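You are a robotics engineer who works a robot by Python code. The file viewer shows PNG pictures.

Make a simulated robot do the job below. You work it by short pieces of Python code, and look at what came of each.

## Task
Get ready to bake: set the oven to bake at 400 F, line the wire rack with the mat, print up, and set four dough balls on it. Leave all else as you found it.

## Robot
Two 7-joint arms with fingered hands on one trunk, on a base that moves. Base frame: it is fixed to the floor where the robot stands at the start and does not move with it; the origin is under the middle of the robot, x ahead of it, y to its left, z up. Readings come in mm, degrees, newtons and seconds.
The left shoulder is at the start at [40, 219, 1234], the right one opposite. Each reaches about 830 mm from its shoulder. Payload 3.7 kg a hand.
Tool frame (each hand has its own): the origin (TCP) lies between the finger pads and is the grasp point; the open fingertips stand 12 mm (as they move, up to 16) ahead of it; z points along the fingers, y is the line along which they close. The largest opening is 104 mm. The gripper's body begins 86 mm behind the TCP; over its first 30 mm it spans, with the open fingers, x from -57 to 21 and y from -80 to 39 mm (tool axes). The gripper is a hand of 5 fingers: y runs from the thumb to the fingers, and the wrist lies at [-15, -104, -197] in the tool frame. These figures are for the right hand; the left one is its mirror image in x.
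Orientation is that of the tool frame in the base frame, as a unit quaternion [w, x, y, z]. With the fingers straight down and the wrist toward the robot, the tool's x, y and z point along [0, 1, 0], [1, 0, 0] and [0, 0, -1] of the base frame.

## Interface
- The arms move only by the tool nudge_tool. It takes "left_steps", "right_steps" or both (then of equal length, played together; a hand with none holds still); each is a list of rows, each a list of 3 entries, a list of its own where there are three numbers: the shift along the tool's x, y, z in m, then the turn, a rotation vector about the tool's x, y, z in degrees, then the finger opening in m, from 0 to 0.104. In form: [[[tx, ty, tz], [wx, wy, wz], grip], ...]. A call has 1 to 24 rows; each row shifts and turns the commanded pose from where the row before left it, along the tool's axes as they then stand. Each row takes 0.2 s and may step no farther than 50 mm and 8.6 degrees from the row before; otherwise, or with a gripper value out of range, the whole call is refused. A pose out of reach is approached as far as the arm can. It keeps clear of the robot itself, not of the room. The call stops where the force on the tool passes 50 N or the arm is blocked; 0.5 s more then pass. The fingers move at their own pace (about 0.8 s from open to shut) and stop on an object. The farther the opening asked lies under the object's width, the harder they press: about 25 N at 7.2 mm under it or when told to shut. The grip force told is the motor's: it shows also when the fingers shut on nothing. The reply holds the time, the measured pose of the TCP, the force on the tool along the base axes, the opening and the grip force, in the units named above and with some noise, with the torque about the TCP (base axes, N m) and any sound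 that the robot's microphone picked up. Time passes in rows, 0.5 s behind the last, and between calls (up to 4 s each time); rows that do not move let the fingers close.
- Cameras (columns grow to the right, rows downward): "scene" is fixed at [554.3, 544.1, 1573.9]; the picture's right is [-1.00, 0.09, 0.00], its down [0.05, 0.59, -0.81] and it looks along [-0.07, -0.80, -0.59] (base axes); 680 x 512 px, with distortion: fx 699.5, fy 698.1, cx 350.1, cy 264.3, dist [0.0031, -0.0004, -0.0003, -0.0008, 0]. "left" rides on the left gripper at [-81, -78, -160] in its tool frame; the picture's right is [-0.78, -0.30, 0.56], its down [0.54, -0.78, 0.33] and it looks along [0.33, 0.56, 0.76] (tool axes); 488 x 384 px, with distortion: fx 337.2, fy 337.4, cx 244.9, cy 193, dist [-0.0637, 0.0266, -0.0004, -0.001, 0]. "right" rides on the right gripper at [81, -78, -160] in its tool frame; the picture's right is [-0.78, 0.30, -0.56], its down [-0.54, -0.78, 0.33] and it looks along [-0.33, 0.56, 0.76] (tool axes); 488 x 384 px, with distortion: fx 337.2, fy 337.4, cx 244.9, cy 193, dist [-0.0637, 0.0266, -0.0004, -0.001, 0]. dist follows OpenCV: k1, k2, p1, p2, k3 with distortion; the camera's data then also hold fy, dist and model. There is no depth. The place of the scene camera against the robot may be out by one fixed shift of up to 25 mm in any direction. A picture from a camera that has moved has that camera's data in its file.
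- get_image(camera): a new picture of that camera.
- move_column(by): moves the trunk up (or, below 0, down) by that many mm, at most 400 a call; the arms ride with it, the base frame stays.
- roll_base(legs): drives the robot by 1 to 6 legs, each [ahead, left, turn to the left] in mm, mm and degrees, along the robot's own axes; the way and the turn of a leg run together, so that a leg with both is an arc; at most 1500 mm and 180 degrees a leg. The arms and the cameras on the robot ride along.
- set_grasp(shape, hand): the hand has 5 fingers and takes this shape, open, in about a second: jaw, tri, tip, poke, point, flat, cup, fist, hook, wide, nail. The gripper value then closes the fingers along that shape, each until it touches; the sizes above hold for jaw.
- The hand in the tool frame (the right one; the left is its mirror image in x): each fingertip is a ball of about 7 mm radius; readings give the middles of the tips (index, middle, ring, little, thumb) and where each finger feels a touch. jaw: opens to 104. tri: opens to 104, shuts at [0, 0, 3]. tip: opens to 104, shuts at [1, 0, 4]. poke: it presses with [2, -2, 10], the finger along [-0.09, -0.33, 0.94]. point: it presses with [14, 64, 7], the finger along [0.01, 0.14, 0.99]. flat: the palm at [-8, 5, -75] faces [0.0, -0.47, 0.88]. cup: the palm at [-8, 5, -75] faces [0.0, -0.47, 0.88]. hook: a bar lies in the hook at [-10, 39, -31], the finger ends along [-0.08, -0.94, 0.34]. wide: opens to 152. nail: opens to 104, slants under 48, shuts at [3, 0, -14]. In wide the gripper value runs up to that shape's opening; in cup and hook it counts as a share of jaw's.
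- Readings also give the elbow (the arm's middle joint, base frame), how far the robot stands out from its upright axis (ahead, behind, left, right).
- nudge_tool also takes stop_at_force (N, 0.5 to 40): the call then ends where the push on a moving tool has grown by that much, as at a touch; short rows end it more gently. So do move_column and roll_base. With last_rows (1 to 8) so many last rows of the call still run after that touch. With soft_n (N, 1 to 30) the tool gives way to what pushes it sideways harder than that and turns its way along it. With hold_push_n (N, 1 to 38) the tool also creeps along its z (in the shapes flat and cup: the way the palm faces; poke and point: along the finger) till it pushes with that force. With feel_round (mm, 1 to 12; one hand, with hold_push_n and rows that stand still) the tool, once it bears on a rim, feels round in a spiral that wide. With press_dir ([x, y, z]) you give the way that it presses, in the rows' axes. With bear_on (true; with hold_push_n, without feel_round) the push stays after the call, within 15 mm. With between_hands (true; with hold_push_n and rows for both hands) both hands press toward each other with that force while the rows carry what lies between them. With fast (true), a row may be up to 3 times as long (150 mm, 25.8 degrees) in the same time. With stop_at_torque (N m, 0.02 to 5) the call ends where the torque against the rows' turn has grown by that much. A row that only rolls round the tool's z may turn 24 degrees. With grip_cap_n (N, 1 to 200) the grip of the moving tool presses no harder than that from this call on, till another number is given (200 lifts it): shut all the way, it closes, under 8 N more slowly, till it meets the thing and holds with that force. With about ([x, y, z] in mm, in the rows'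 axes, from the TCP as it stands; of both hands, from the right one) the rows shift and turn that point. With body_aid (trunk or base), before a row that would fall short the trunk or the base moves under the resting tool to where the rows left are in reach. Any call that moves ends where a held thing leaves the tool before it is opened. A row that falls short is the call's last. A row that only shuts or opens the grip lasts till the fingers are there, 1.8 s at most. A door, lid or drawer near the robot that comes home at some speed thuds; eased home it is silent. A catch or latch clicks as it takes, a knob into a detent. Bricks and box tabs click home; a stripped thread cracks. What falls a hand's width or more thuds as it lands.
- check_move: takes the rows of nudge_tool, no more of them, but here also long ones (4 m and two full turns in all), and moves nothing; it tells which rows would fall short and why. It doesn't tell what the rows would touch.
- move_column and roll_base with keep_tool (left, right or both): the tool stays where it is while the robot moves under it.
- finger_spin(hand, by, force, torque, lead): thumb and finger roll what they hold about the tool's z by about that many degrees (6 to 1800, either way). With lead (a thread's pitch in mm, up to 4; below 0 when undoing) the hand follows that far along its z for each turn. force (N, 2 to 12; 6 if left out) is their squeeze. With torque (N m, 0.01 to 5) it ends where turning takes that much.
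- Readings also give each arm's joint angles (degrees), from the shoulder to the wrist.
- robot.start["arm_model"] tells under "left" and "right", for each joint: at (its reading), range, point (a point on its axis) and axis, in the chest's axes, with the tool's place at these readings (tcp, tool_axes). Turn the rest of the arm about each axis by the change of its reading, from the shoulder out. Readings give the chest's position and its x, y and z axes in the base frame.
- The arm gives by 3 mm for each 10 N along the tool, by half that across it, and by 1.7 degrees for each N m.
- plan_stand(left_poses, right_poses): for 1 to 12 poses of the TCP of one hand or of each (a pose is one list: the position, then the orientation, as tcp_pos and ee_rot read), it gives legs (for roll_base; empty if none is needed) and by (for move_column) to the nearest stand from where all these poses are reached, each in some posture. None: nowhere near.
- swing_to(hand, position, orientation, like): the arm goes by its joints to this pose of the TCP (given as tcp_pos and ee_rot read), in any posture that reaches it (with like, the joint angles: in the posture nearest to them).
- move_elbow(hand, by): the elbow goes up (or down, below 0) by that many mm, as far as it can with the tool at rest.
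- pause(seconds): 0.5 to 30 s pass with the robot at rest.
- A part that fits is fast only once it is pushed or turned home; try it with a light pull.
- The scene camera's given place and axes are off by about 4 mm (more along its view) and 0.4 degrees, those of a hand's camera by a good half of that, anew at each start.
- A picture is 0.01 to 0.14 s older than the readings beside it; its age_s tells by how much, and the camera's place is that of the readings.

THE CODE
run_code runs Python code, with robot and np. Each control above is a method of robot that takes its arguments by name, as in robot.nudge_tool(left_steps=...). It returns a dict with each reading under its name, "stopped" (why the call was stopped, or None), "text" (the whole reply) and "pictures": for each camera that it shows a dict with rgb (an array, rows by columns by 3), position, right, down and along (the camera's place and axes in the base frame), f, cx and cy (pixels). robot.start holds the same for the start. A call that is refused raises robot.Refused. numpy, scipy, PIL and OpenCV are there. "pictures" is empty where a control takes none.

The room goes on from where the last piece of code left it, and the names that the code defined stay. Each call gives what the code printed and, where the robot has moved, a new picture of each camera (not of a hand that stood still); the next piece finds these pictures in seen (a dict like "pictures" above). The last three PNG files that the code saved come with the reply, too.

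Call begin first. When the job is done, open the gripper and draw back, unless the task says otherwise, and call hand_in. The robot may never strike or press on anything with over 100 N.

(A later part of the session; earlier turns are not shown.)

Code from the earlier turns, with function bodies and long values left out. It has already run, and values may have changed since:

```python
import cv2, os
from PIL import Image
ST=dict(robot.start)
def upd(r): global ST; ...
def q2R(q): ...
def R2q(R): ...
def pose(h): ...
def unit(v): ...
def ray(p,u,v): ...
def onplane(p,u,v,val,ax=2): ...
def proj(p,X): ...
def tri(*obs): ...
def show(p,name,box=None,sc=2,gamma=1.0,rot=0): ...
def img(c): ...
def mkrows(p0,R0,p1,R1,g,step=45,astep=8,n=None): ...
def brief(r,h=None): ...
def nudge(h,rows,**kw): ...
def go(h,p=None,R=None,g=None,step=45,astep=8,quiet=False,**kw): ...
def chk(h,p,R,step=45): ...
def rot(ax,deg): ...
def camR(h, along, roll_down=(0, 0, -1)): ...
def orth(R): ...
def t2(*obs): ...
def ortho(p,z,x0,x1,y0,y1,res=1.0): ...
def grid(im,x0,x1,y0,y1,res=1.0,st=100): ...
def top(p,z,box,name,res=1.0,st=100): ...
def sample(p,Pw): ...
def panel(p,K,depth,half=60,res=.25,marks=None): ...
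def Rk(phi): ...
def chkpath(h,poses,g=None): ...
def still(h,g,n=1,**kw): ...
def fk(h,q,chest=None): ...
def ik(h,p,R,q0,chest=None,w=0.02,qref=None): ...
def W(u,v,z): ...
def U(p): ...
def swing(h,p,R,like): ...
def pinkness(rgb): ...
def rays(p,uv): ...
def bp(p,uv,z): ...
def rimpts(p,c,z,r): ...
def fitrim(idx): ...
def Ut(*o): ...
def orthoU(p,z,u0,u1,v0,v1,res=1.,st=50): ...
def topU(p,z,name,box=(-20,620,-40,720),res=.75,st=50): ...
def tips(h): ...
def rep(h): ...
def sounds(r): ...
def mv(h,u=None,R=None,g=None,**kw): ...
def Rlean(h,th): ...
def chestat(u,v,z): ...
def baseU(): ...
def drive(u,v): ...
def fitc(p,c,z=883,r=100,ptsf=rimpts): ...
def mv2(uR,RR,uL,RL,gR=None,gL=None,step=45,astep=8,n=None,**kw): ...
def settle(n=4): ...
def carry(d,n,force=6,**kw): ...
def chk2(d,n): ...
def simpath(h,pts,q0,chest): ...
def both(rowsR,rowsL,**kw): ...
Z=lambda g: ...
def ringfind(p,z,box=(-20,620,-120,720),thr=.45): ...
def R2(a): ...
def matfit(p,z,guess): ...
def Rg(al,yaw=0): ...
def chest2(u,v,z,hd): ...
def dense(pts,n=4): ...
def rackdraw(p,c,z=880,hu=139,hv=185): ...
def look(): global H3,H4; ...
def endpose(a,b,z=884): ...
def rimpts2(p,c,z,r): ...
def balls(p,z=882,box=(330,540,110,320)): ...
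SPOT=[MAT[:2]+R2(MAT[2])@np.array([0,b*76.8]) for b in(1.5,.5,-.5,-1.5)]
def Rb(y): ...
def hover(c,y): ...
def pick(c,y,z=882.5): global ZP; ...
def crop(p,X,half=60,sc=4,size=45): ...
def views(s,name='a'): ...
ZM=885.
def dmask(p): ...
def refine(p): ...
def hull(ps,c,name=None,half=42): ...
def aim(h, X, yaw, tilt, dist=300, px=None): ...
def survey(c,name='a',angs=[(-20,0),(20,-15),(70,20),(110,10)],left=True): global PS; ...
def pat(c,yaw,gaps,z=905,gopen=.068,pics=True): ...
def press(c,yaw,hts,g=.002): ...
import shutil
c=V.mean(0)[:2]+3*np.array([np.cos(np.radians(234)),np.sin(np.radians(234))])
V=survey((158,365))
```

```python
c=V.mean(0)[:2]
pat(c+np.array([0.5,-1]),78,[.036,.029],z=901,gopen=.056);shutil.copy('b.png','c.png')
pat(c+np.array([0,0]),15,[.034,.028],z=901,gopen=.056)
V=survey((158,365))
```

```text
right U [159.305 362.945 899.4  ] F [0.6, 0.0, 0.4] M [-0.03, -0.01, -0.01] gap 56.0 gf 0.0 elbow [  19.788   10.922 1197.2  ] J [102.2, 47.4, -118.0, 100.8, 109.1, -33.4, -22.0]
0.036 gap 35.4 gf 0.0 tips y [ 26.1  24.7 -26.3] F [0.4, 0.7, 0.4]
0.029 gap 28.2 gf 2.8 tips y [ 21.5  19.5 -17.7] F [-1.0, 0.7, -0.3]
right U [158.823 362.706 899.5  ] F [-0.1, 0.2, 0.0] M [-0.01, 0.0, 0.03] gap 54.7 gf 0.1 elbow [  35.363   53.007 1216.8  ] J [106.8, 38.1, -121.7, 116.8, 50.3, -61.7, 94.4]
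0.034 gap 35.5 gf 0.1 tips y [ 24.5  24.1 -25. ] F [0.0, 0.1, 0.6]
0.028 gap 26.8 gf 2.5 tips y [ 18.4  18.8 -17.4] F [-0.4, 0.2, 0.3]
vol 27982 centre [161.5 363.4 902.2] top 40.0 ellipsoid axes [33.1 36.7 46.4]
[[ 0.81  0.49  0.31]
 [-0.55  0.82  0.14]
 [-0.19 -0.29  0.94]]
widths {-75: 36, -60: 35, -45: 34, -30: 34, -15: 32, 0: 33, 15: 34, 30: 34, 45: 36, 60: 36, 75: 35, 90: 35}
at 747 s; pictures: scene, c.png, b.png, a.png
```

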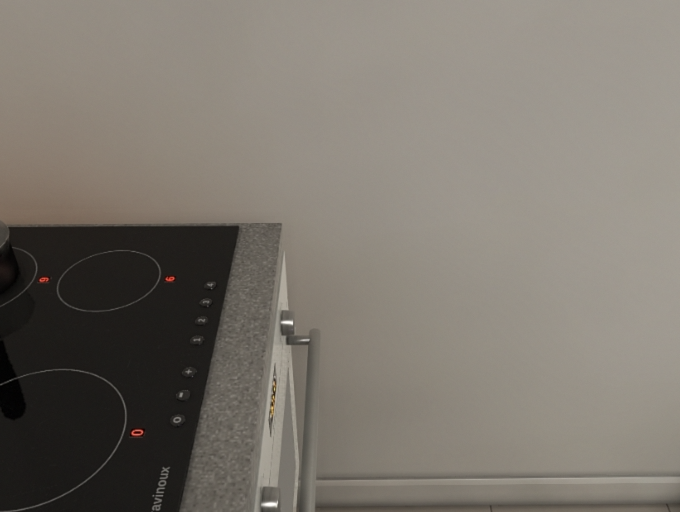

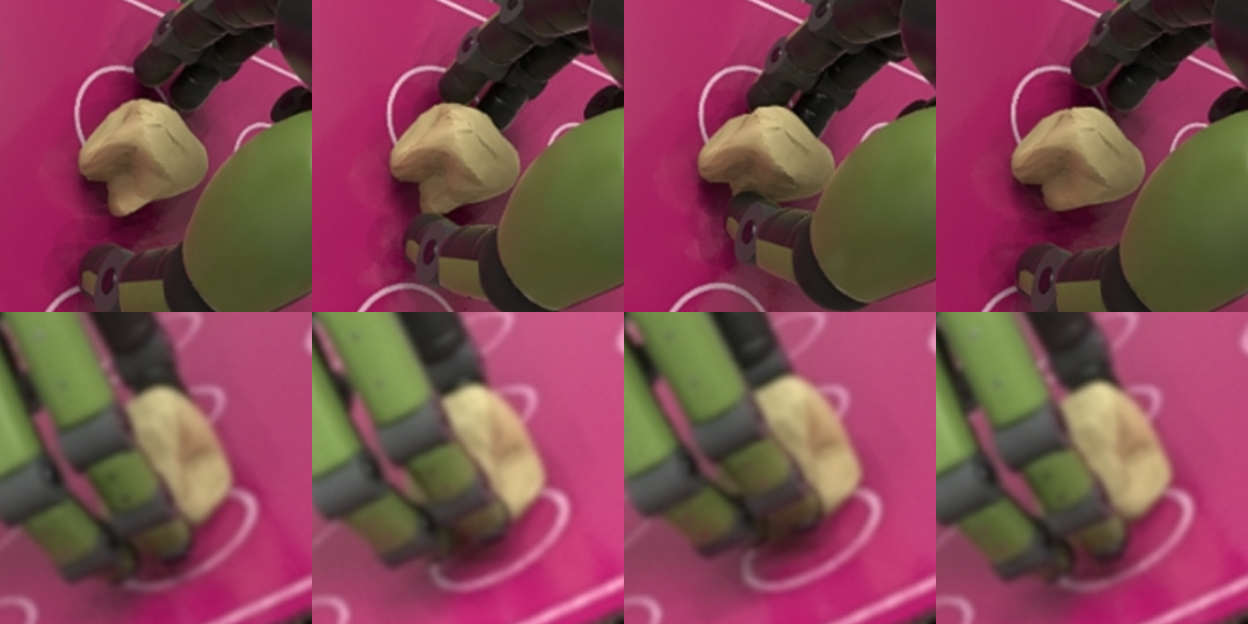

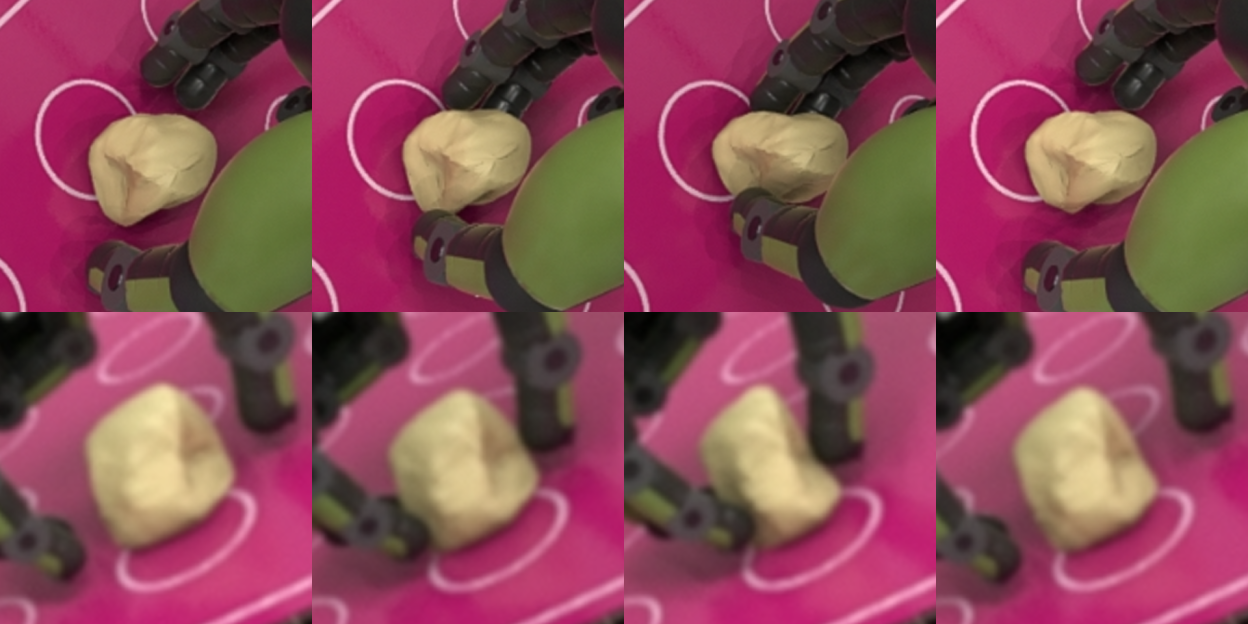

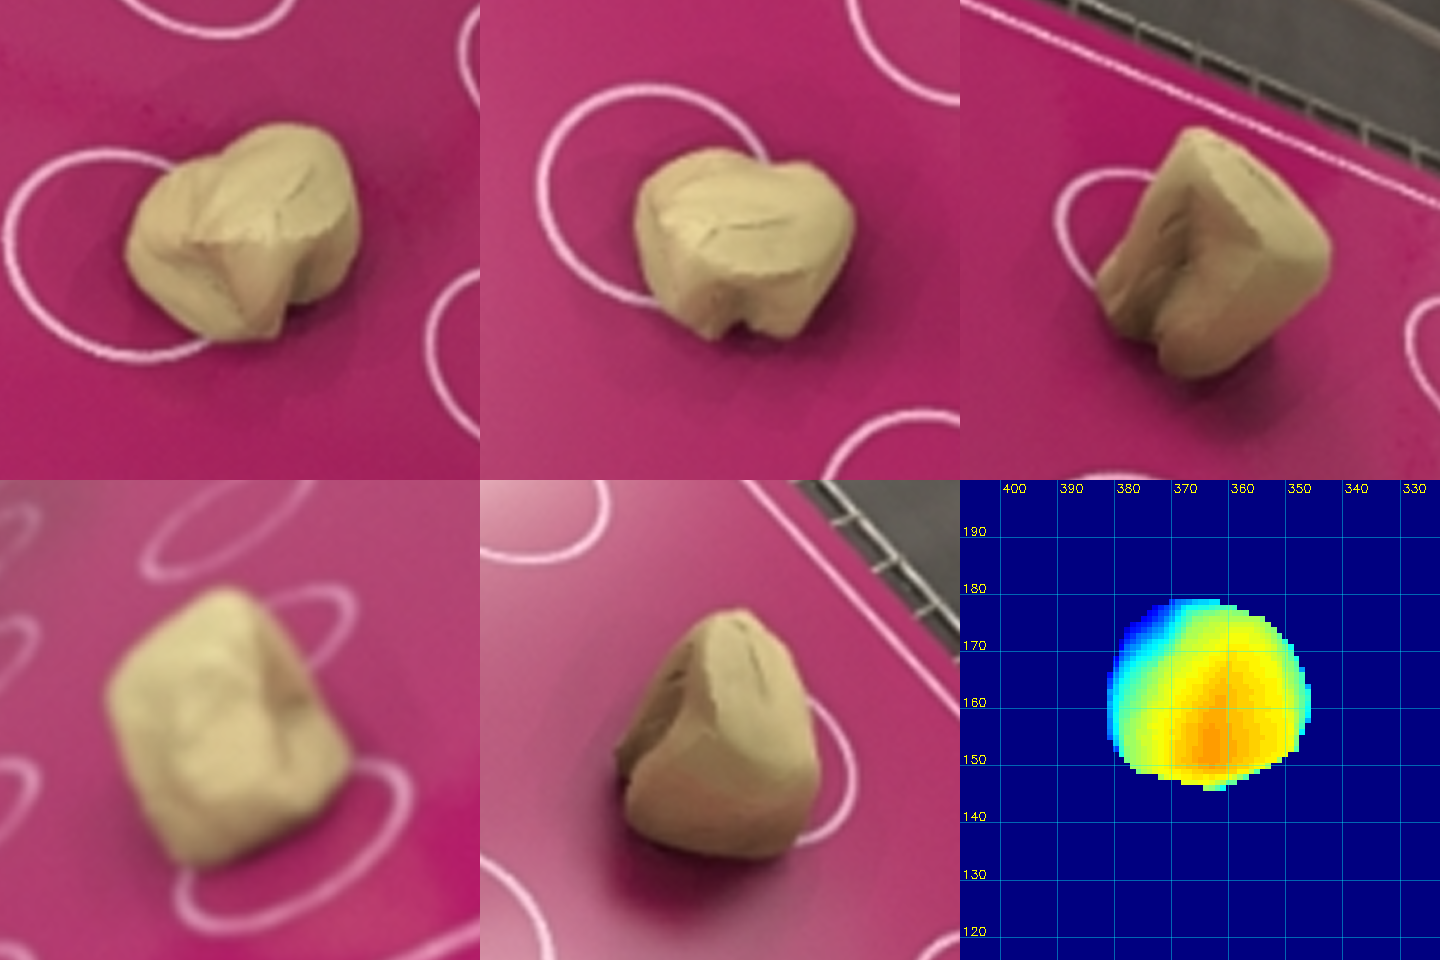

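```python
c=V[V[:,2]>ZM+34].mean(0)[:2];print(c)
press(c+np.array([-1.5,0]),80,[31,24])
r=still('right',.06,2)
V=survey((160,364))
```

```text
[157.122 361.172]
right U [154.865 360.782 928.2  ] F [0.6, -0.5, 0.4] M [-0.01, 0.01, -0.01] gap 0.0 gf 6.0 elbow [  13.483    4.496 1200.7  ] J [102.3, 49.0, -113.3, 101.8, 109.4, -38.8, -22.6]
31 [[146.005 361.947 925.01 ]
 [163.554 360.714 925.305]
 [154.134 356.168 924.845]] [0.0, 0.4, 0.7]
right U [156.228 361.293 919.5  ] F [-0.1, 0.5, 2.6] M [0.03, 0.02, -0.01] gap 0.0 gf 5.9 elbow [  13.336    2.578 1195.6  ] J [101.2, 48.7, -113.4, 101.4, 108.8, -38.0, -22.8]
24 [[147.407 362.62  916.06 ]
 [164.955 361.37  916.355]
 [155.114 356.184 916.887]] [-0.7, 0.35, 2.2]
vol 28059 centre [161.6 363.1 899.9] top 35.0 ellipsoid axes [34.6 38.7 41.9]
[[ 0.46  0.57  0.68]
 [ 0.86 -0.49 -0.17]
 [-0.23 -0.66  0.71]]
widths {-75: 39, -60: 38, -45: 37, -30: 36, -15: 35, 0: 37, 15: 37, 30: 37, 45: 38, 60: 38, 75: 38, 90: 39}
at 774 s; pictures: scene, right, b.png, a.png
```

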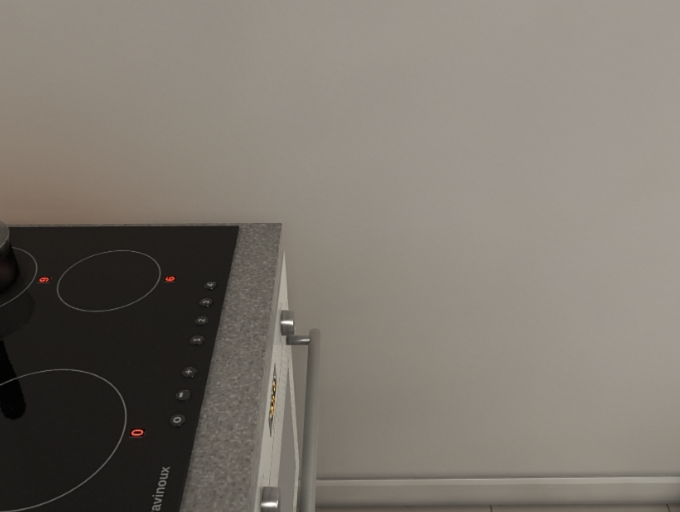

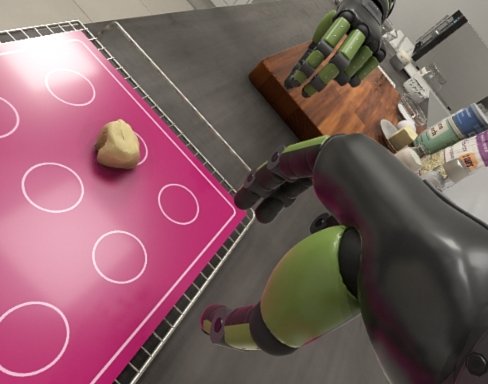

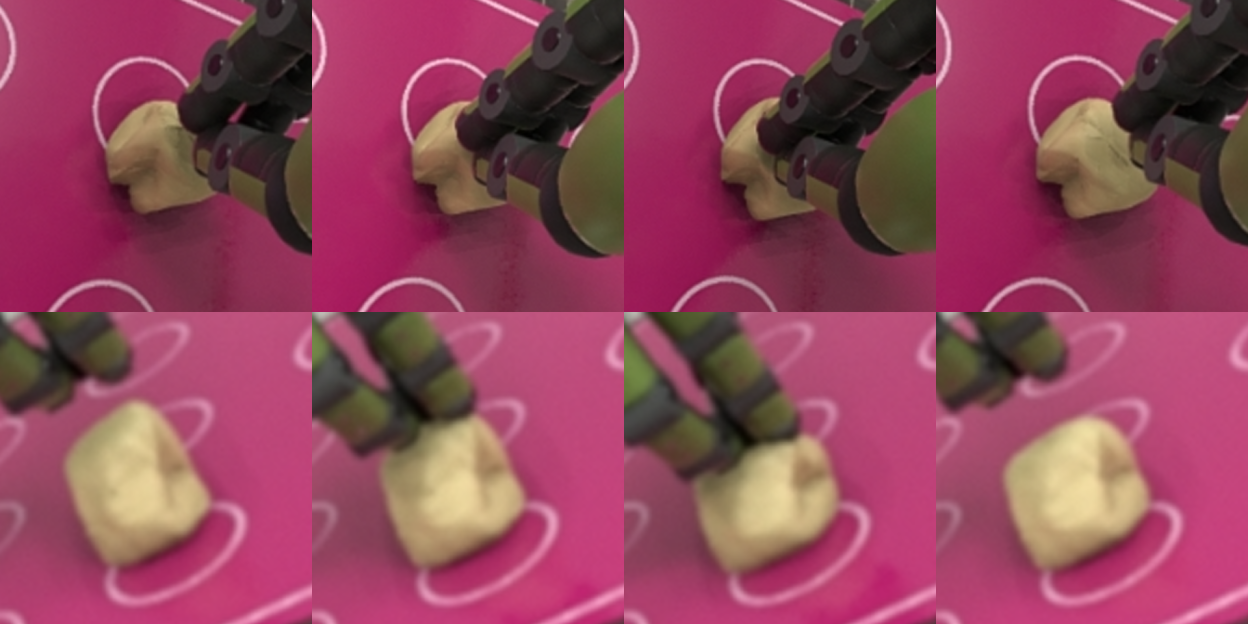

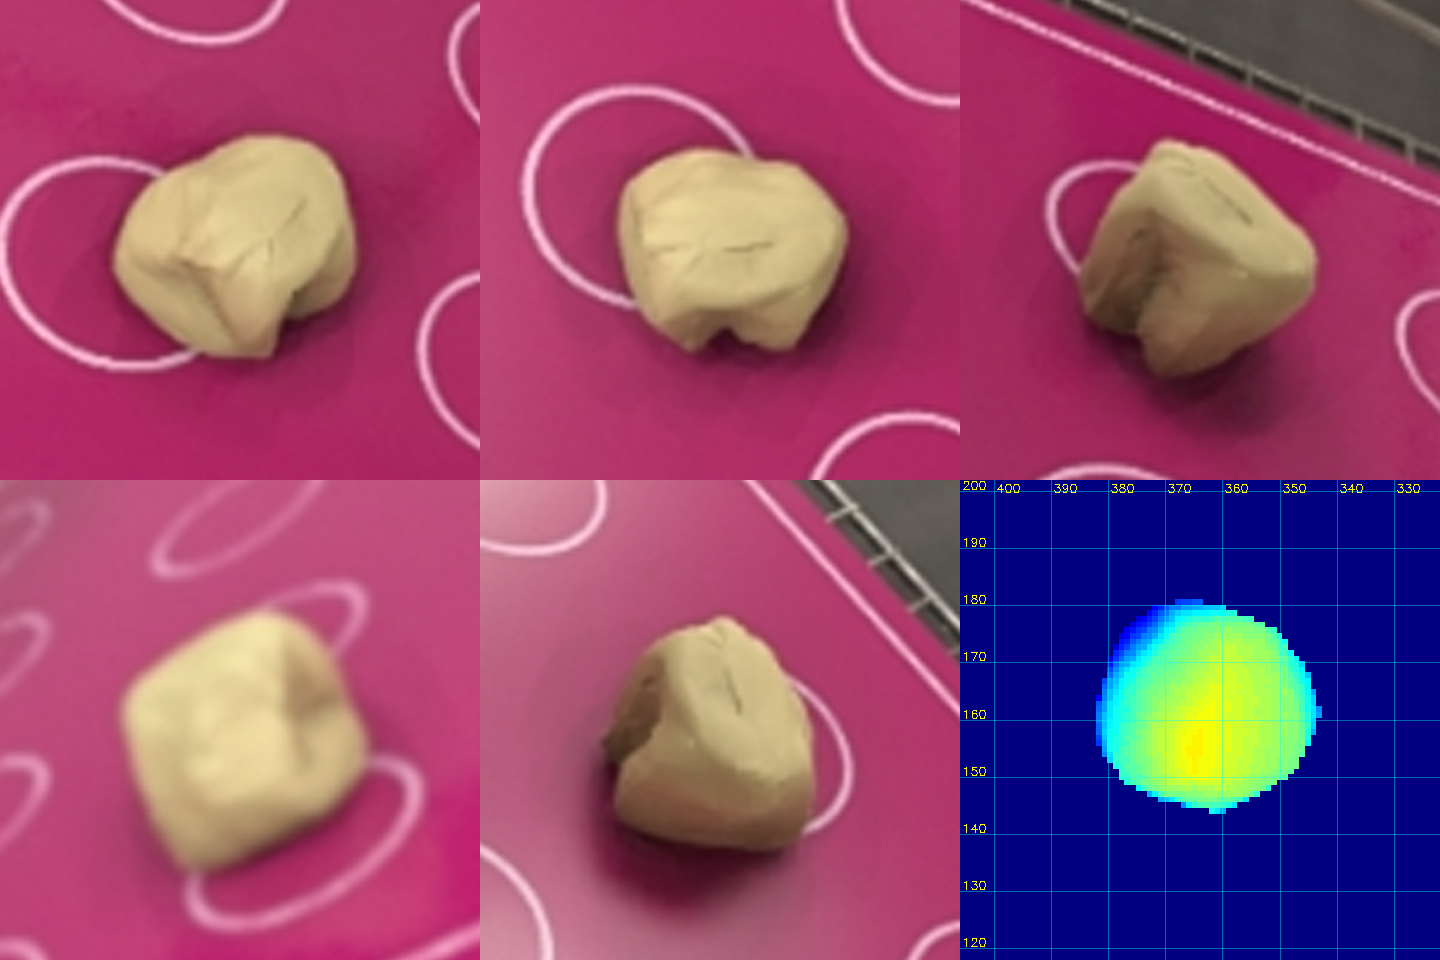

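```python
c=V.mean(0)[:2]+np.array([0.3,-.5]);yw=100
r=go('right',W(*c,960),Rb(yw),g=.056,quiet=True);r=go('right',W(*c,932),Rb(yw),step=12,quiet=True);settle(3)
r=mv('right',(*c,902),Rb(yw),step=4,stop_at_force=3);settle(2)
ims=[]
def snap(c): ims.append(np.vstack([crop(img('right'),c,size=50),crop(img('left'),c,size=50)]))
def gs(g,cap=1.5):
    r=still('right',g,3,grip_cap_n=cap);t=np.array(ST['right_fingertips'])[[0,1,4]];print(g,'gap',ST['right_finger_gap'],'gf',ST['right_grasp_force'],'tips y',t[:,1]);sounds(r)
gs(.044);gs(.033);snap((*c,903))
r=mv('right',(*c,912),Rb(yw),step=2);snap((*c,903));print(np.array(ST['right_fingertips'])[[0,1,4],1])
Image.fromarray(np.hstack(ims)).save('b.png')
```

```text
right U [161.494 364.425 901.1  ] F [0.0, -0.1, 0.0] M [0.03, 0.0, 0.0] gap 55.3 gf 0.1 elbow [  27.52   25.79 1167.2 ] J [95.4, 44.6, -107.5, 89.2, 125.9, -50.5, -56.1]
0.044 gap 43.6 gf 0.0 tips y [ 28.8  29.  -30.7]
0.033 gap 32.9 gf 0.1 tips y [ 24.1  23.9 -24.4]
right U [163.266 359.853 911.6  ] F [0.5, -0.4, -0.4] M [0.0, 0.02, 0.03] gap 32.3 gf 0.1 elbow [  23.757   25.186 1169.9  ] J [96.3, 45.2, -106.9, 89.6, 125.9, -51.7, -55.4]
[ 24.1  23.9 -24.4]
at 785 s; pictures: scene, right, b.png
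```

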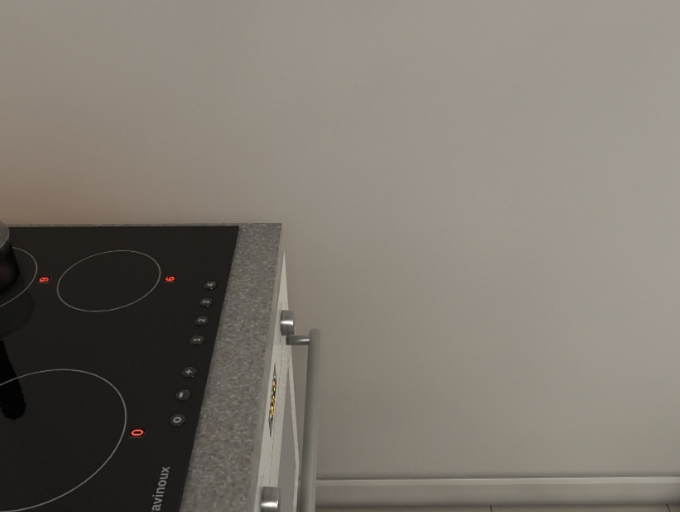

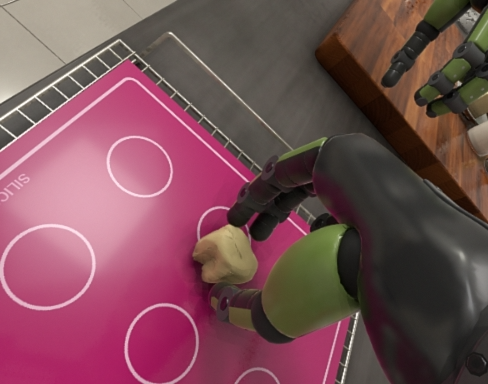

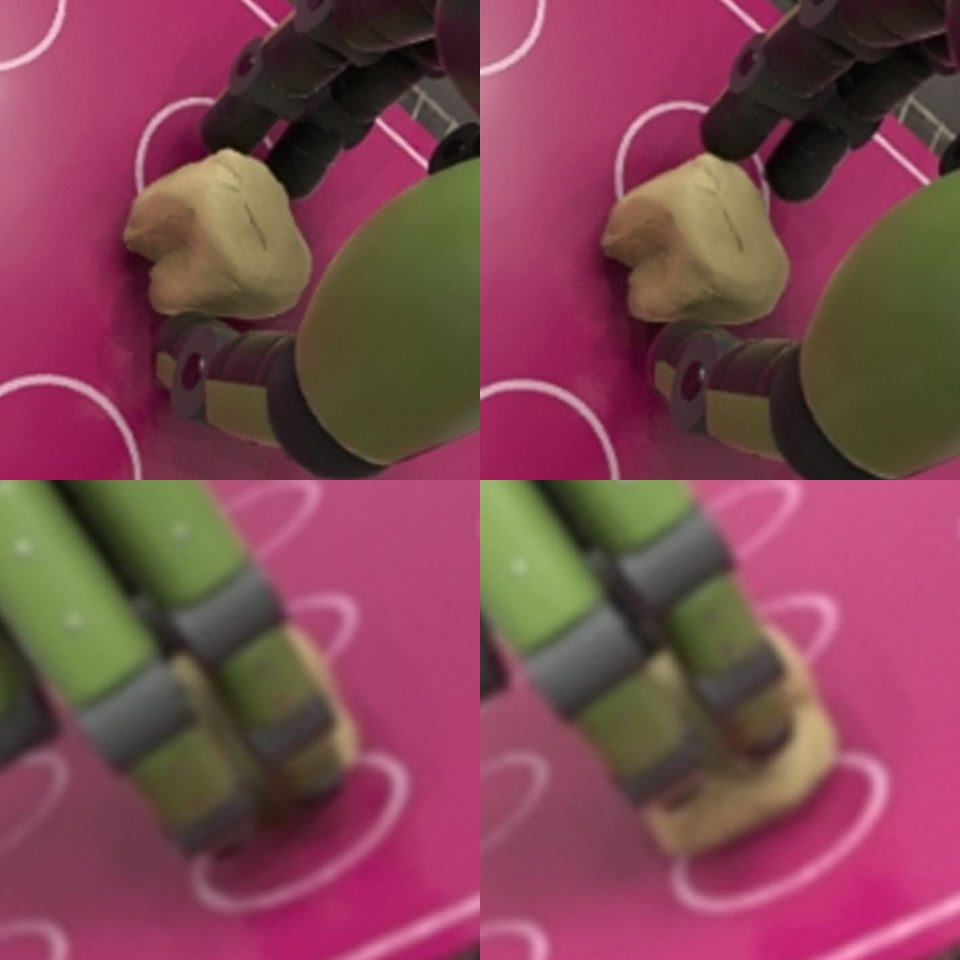

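```python
gs(.05);settle(3)
r=mv('right',(*c,901),Rb(yw),step=3);settle(2);ims=[]
gs(.036);gs(.028);snap((*c,903))
r=mv('right',(*c,912),Rb(yw),step=2);snap((*c,903));print(np.array(ST['right_fingertips'])[[0,1,4],1])
Image.fromarray(np.hstack(ims)).save('b.png')
```

```text
0.05 gap 48.7 gf 0.0 tips y [ 32.1  32.  -32.7]
right U [160.621 364.054 900.2  ] F [0.7, -0.7, -1.1] M [0.0, 0.05, -0.01] gap 48.7 gf 0.1 elbow [  28.156   21.628 1167.6  ] J [95.2, 44.9, -107.2, 90.1, 124.8, -50.0, -55.2]
0.036 gap 34.7 gf 0.0 tips y [ 25.3  24.9 -26.3]
0.028 gap 33.1 gf 0.9 tips y [ 22.1  23.5 -21.5]
right U [162.344 362.588 913.1  ] F [0.2, 0.2, -0.4] M [-0.01, 0.01, 0.02] gap 32.9 gf 1.7 elbow [  26.96    21.532 1167.1  ] J [96.2, 45.2, -106.4, 90.1, 125.0, -51.5, -54.7]
[ 22.1  23.5 -21.5]
at 794 s; pictures: scene, b.png
```

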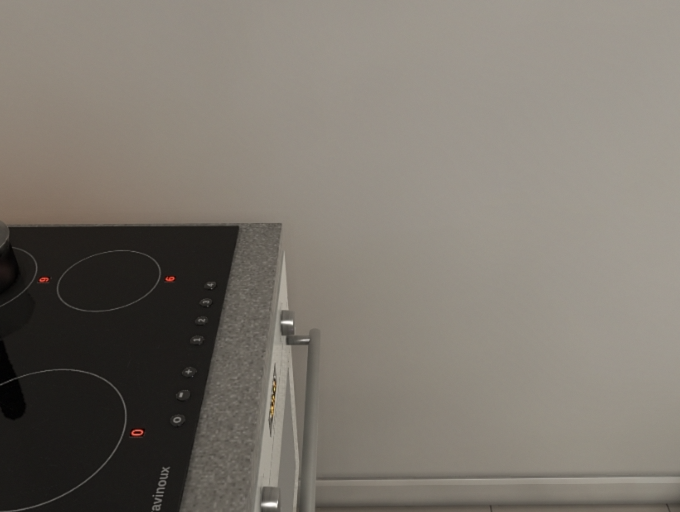

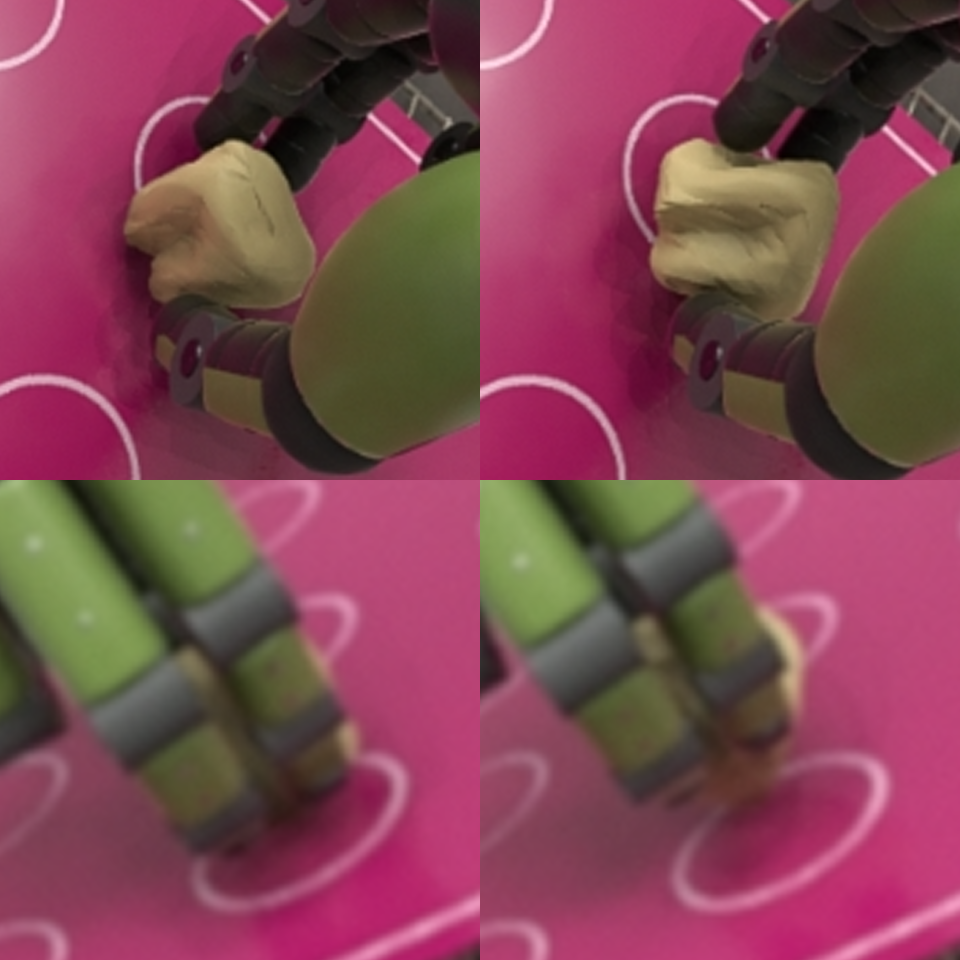

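```python
r=mv('right',(*(SPOT[0]+[-2,0]),911),Rb(yw),step=3);settle(2)
r=mv('right',(*(SPOT[0]+[-2,0]),902.5),Rb(yw),step=1.5);ims=[];snap((*SPOT[0],903))
gs(.056);upd(robot.pause(seconds=1));snap((*SPOT[0],903));Image.fromarray(np.hstack(ims)).save('b.png')
V=survey(SPOT[0])
```

```text
right U [156.136 378.642 912.5  ] F [0.0, 0.2, 0.2] M [-0.01, 0.01, 0.03] gap 32.6 gf 1.5 elbow [  33.274   34.078 1171.5  ] J [95.8, 42.9, -106.1, 89.9, 124.5, -50.8, -52.8]
right U [157.826 380.082 903.4  ] F [-0.5, -0.6, 0.7] M [-0.04, 0.03, 0.05] gap 30.7 gf 1.4 elbow [  38.566   40.624 1168.3  ] J [94.5, 42.3, -106.8, 89.1, 124.5, -49.4, -53.9]
STOPPED stopped in row 7 (right hand): the held thing left the tool; the commanded pose is now the measured one
  > stopped in row 7 (right hand): the held thing left the tool; the commanded pose is now the measured one
0.056 gap 54.8 gf 0.1 tips y [ 35.6  34.6 -35.5]
vol 29473 centre [168.5 387.1 900.8] top 37.0 ellipsoid axes [35.4 38.4 42.9]
[[-0.61  0.38 -0.7 ]
 [-0.62  0.32  0.72]
 [-0.49 -0.87 -0.04]]
widths {-75: 43, -60: 39, -45: 34, -30: 38, -15: 40, 0: 41, 15: 40, 30: 39, 45: 41, 60: 43, 75: 44, 90: 45}
at 812 s; pictures: scene, right, b.png, a.png
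```

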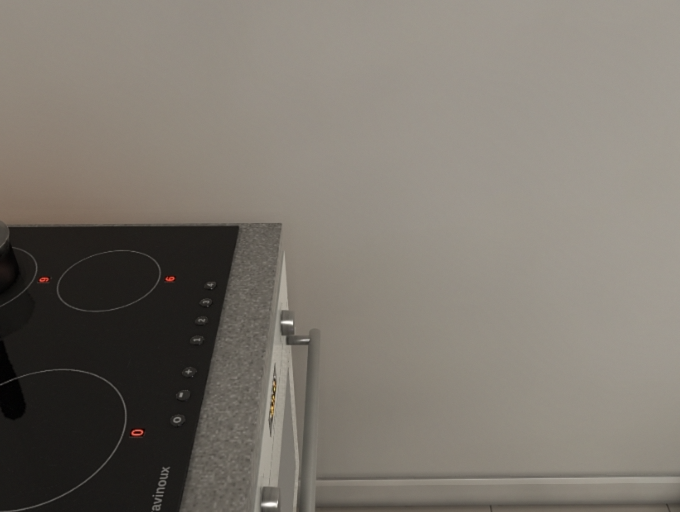

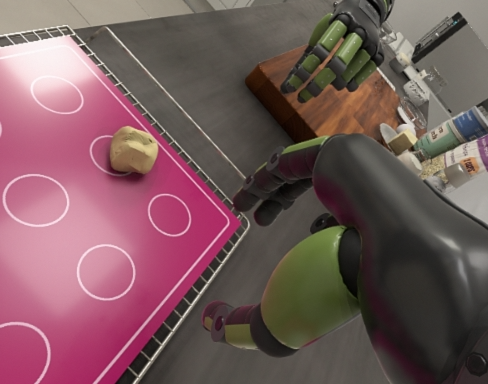

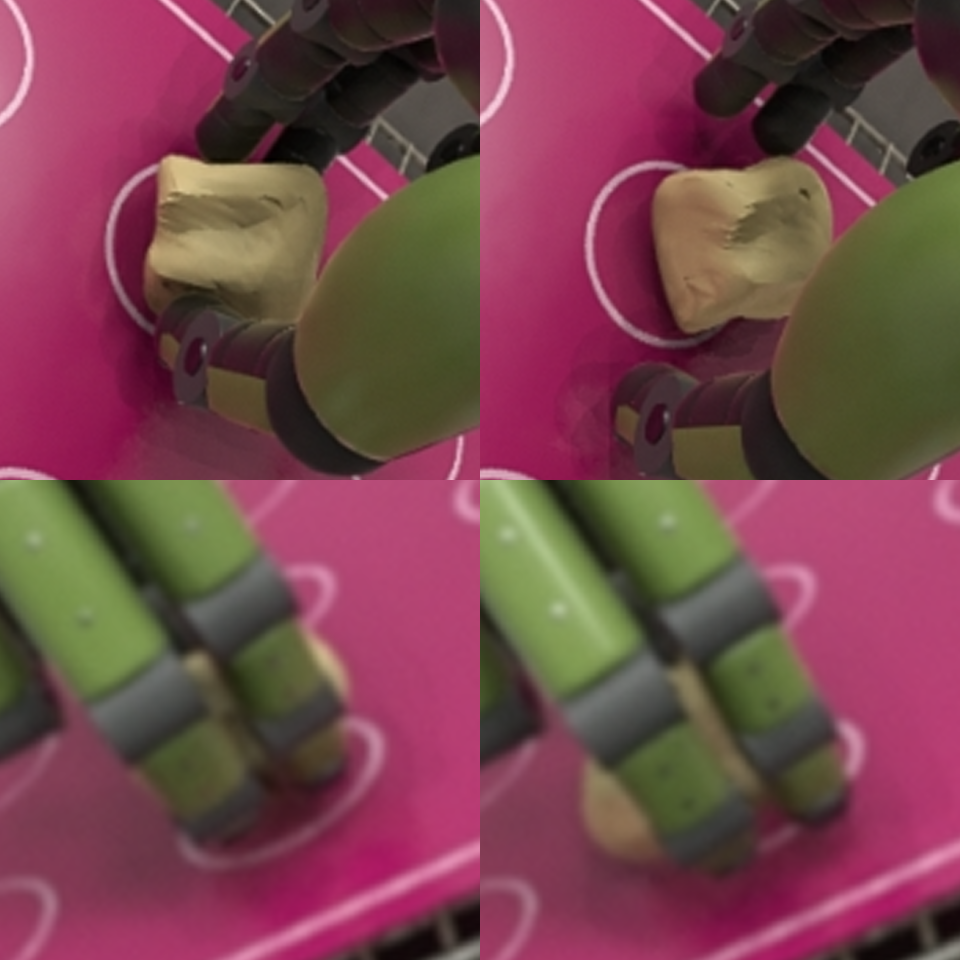

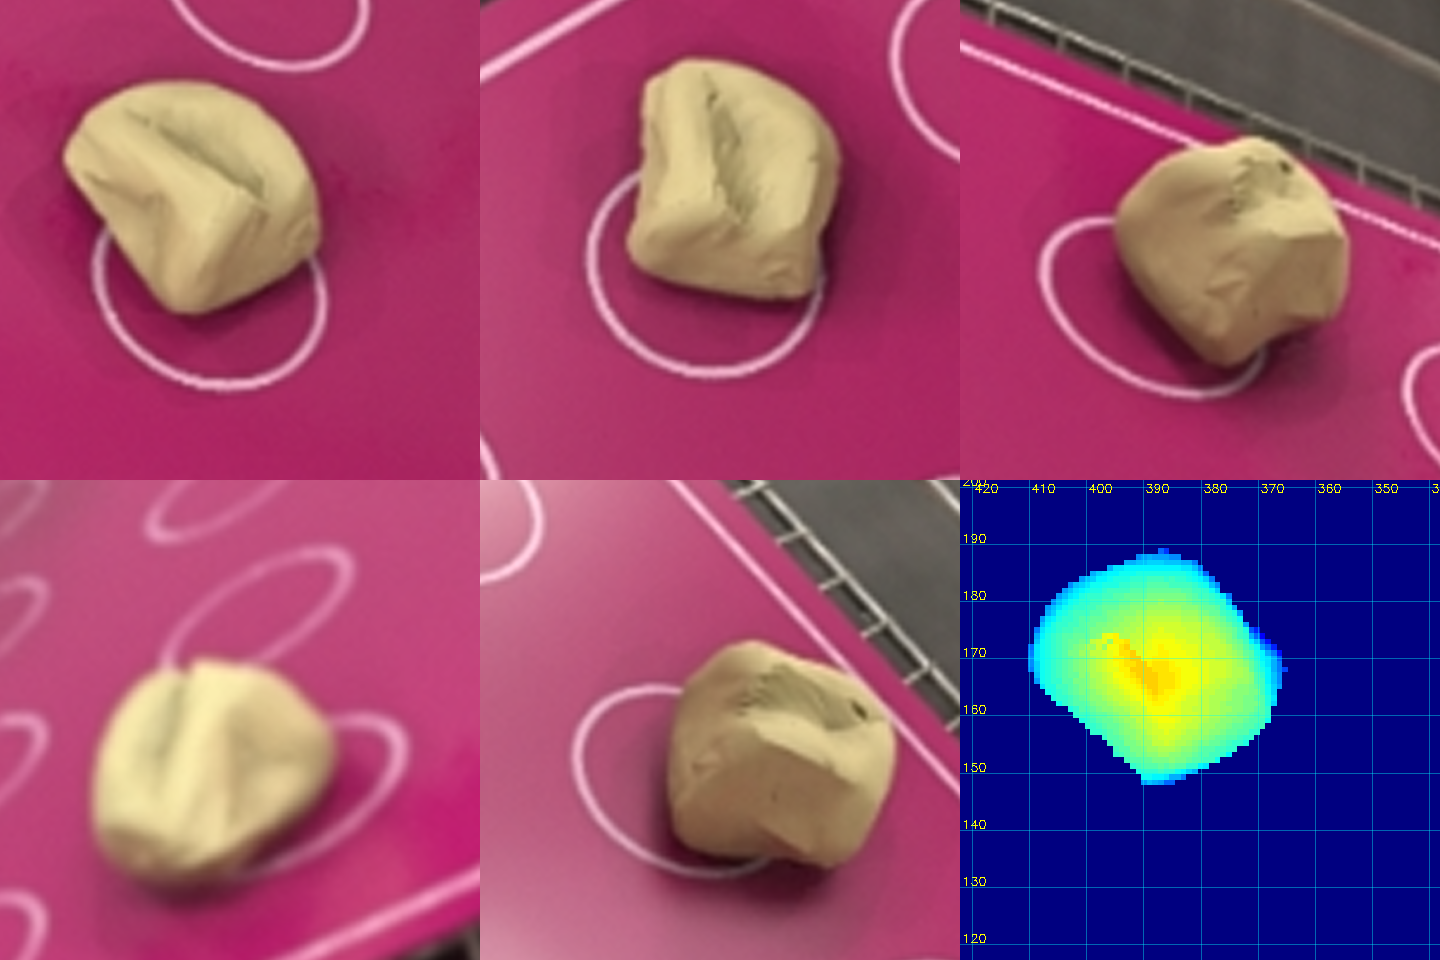

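```python
c=V.mean(0)[:2]
pat(c+np.array([0,-1]),85,[.040,.031],z=903,gopen=.06);shutil.copy('b.png','c.png')
V=survey(SPOT[0])
```

```text
right U [169.663 383.843 901.4  ] F [-0.3, 0.3, 0.4] M [0.04, 0.01, 0.0] gap 58.4 gf 0.1 elbow [  30.536   31.952 1182.7  ] J [97.8, 43.1, -111.6, 93.6, 115.3, -39.4, -33.0]
0.04 gap 41.1 gf 0.0 tips y [ 28.9  26.9 -27.7] F [-0.1, 0.1, 0.5]
0.031 gap 26.9 gf 2.5 tips y [ 20.1  21.4 -18.9] F [-0.5, -0.1, 0.0]
vol 29333 centre [168.9 385.9 900.6] top 38.0 ellipsoid axes [35.6 38.8 41.8]
[[-0.52  0.62 -0.58]
 [-0.31  0.5   0.81]
 [-0.79 -0.61  0.06]]
widths {-75: 38, -60: 35, -45: 33, -30: 38, -15: 41, 0: 42, 15: 40, 30: 40, 45: 41, 60: 42, 75: 42, 90: 40}
at 833 s; pictures: scene, right, b.png, c.png, a.png
```

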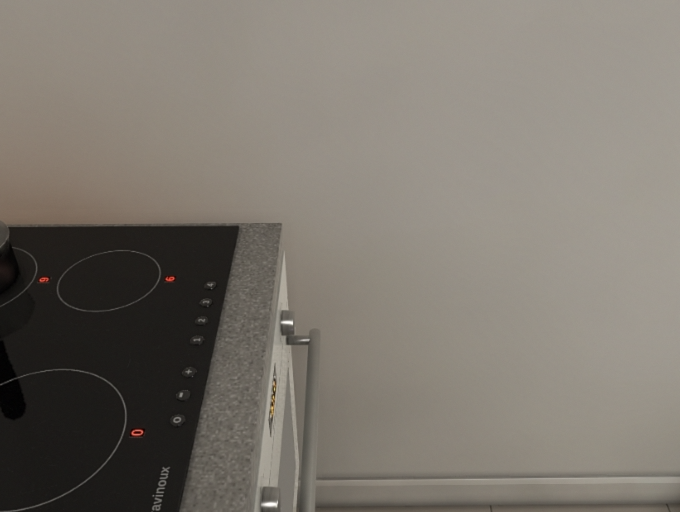

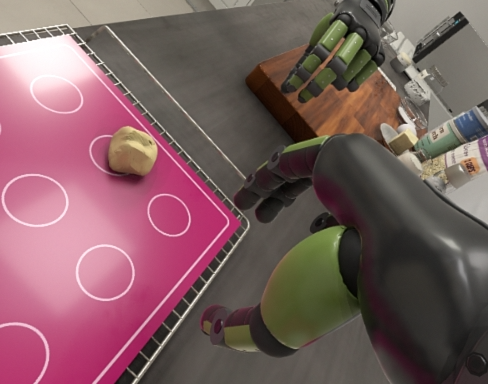

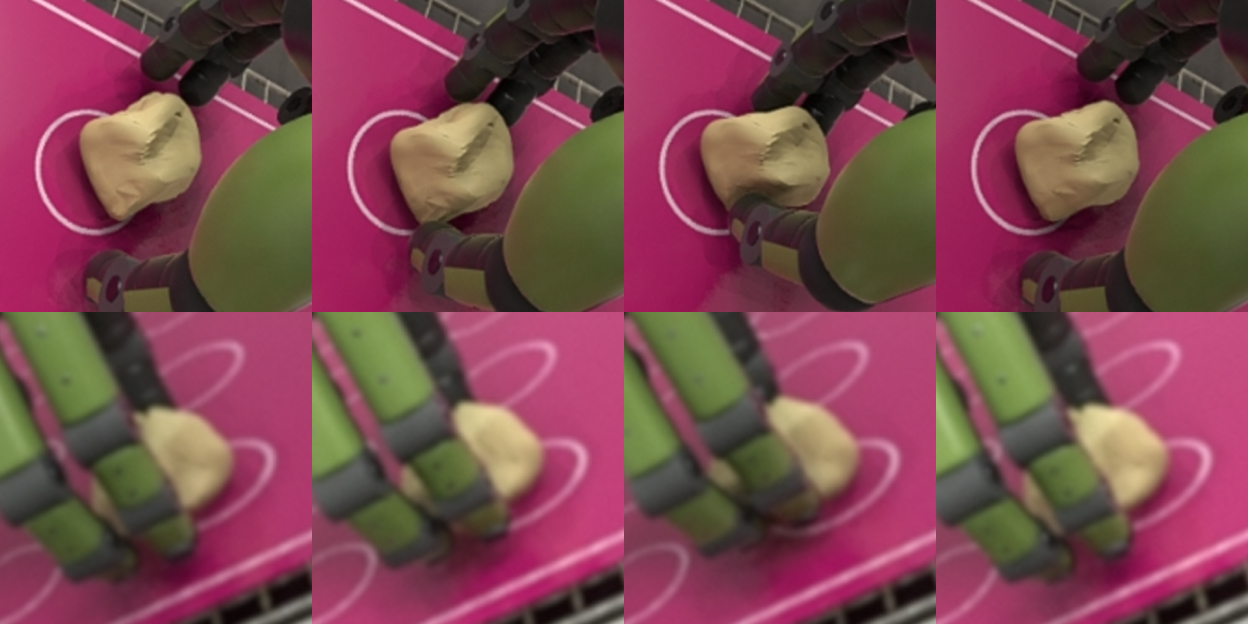

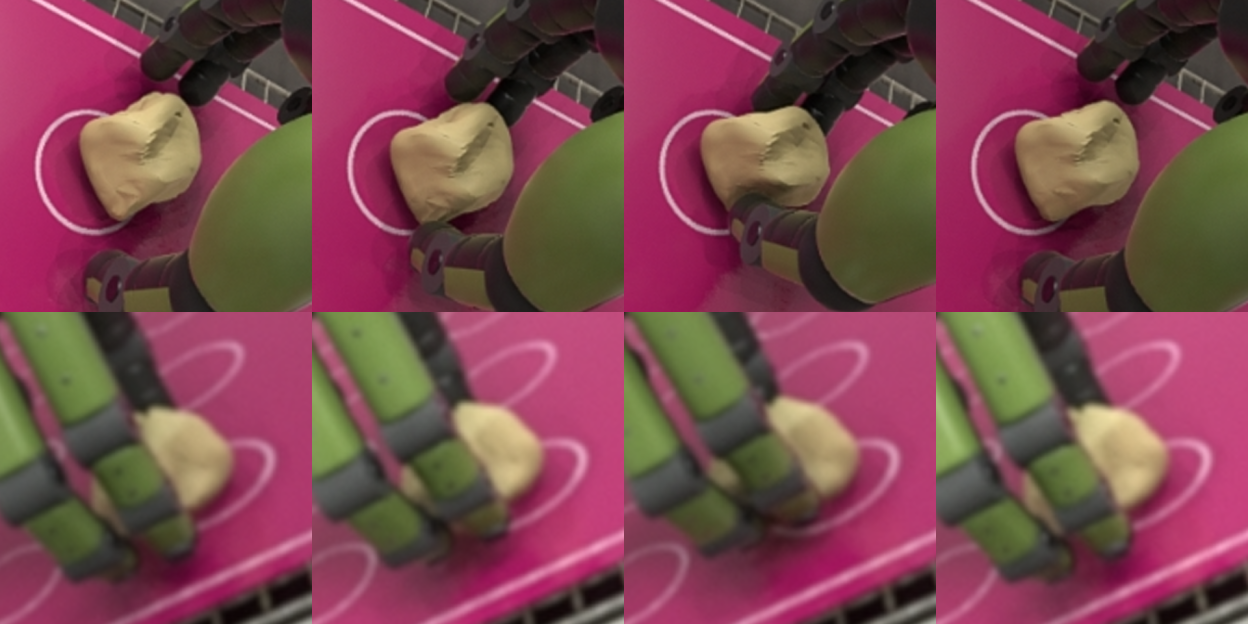

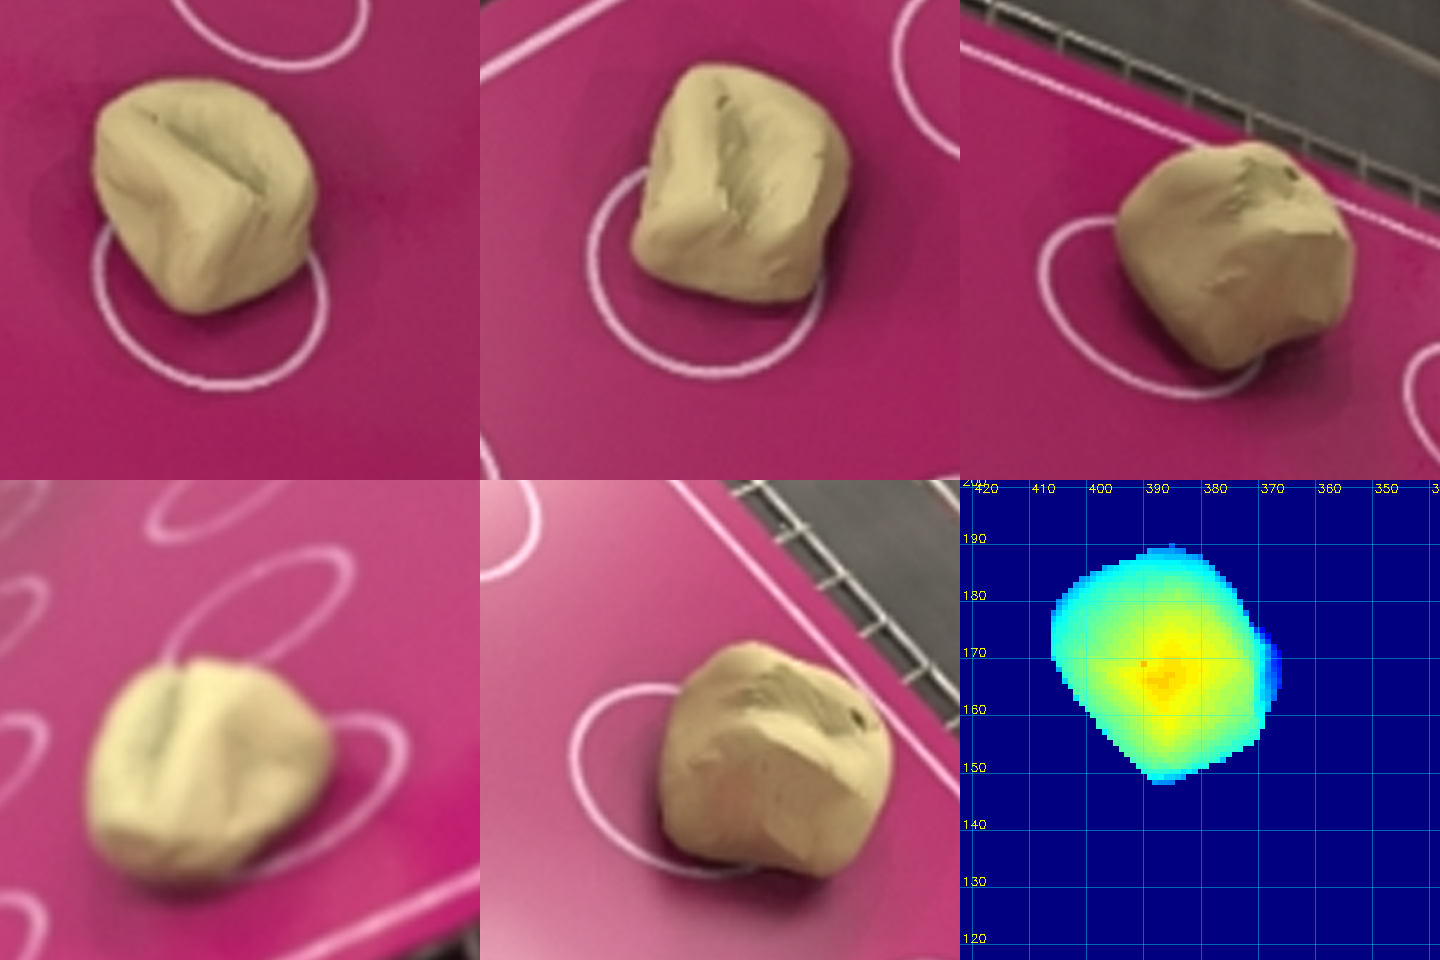

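```python
c=V.mean(0)[:2]
pat(c+np.array([-2,-.5]),8,[.039,.030],z=904,gopen=.06)
V=survey(SPOT[0])
```

```text
right U [168.071 384.919 904.   ] F [0.3, 0.4, 0.1] M [0.01, 0.02, -0.01] gap 59.3 gf 0.1 elbow [  42.521   93.712 1232.9  ] J [108.0, 30.7, -123.1, 112.3, 53.6, -64.4, 102.5]
0.039 gap 38.7 gf 0.0 tips y [ 25.3  26.1 -28. ] F [-0.1, -0.5, -0.6]
0.03 gap 28.7 gf 2.3 tips y [ 20.9  21.6 -19.4] F [0.7, 0.4, 0.5]
vol 28835 centre [169.7 386.6 900.5] top 38.0 ellipsoid axes [35.1 39.3 41.5]
[[ 0.84 -0.32  0.43]
 [ 0.44 -0.04 -0.9 ]
 [ 0.31  0.95  0.11]]
widths {-75: 41, -60: 37, -45: 33, -30: 36, -15: 38, 0: 38, 15: 36, 30: 37, 45: 41, 60: 43, 75: 43, 90: 43}
at 856 s; pictures: scene, right, b.png, a.png
```

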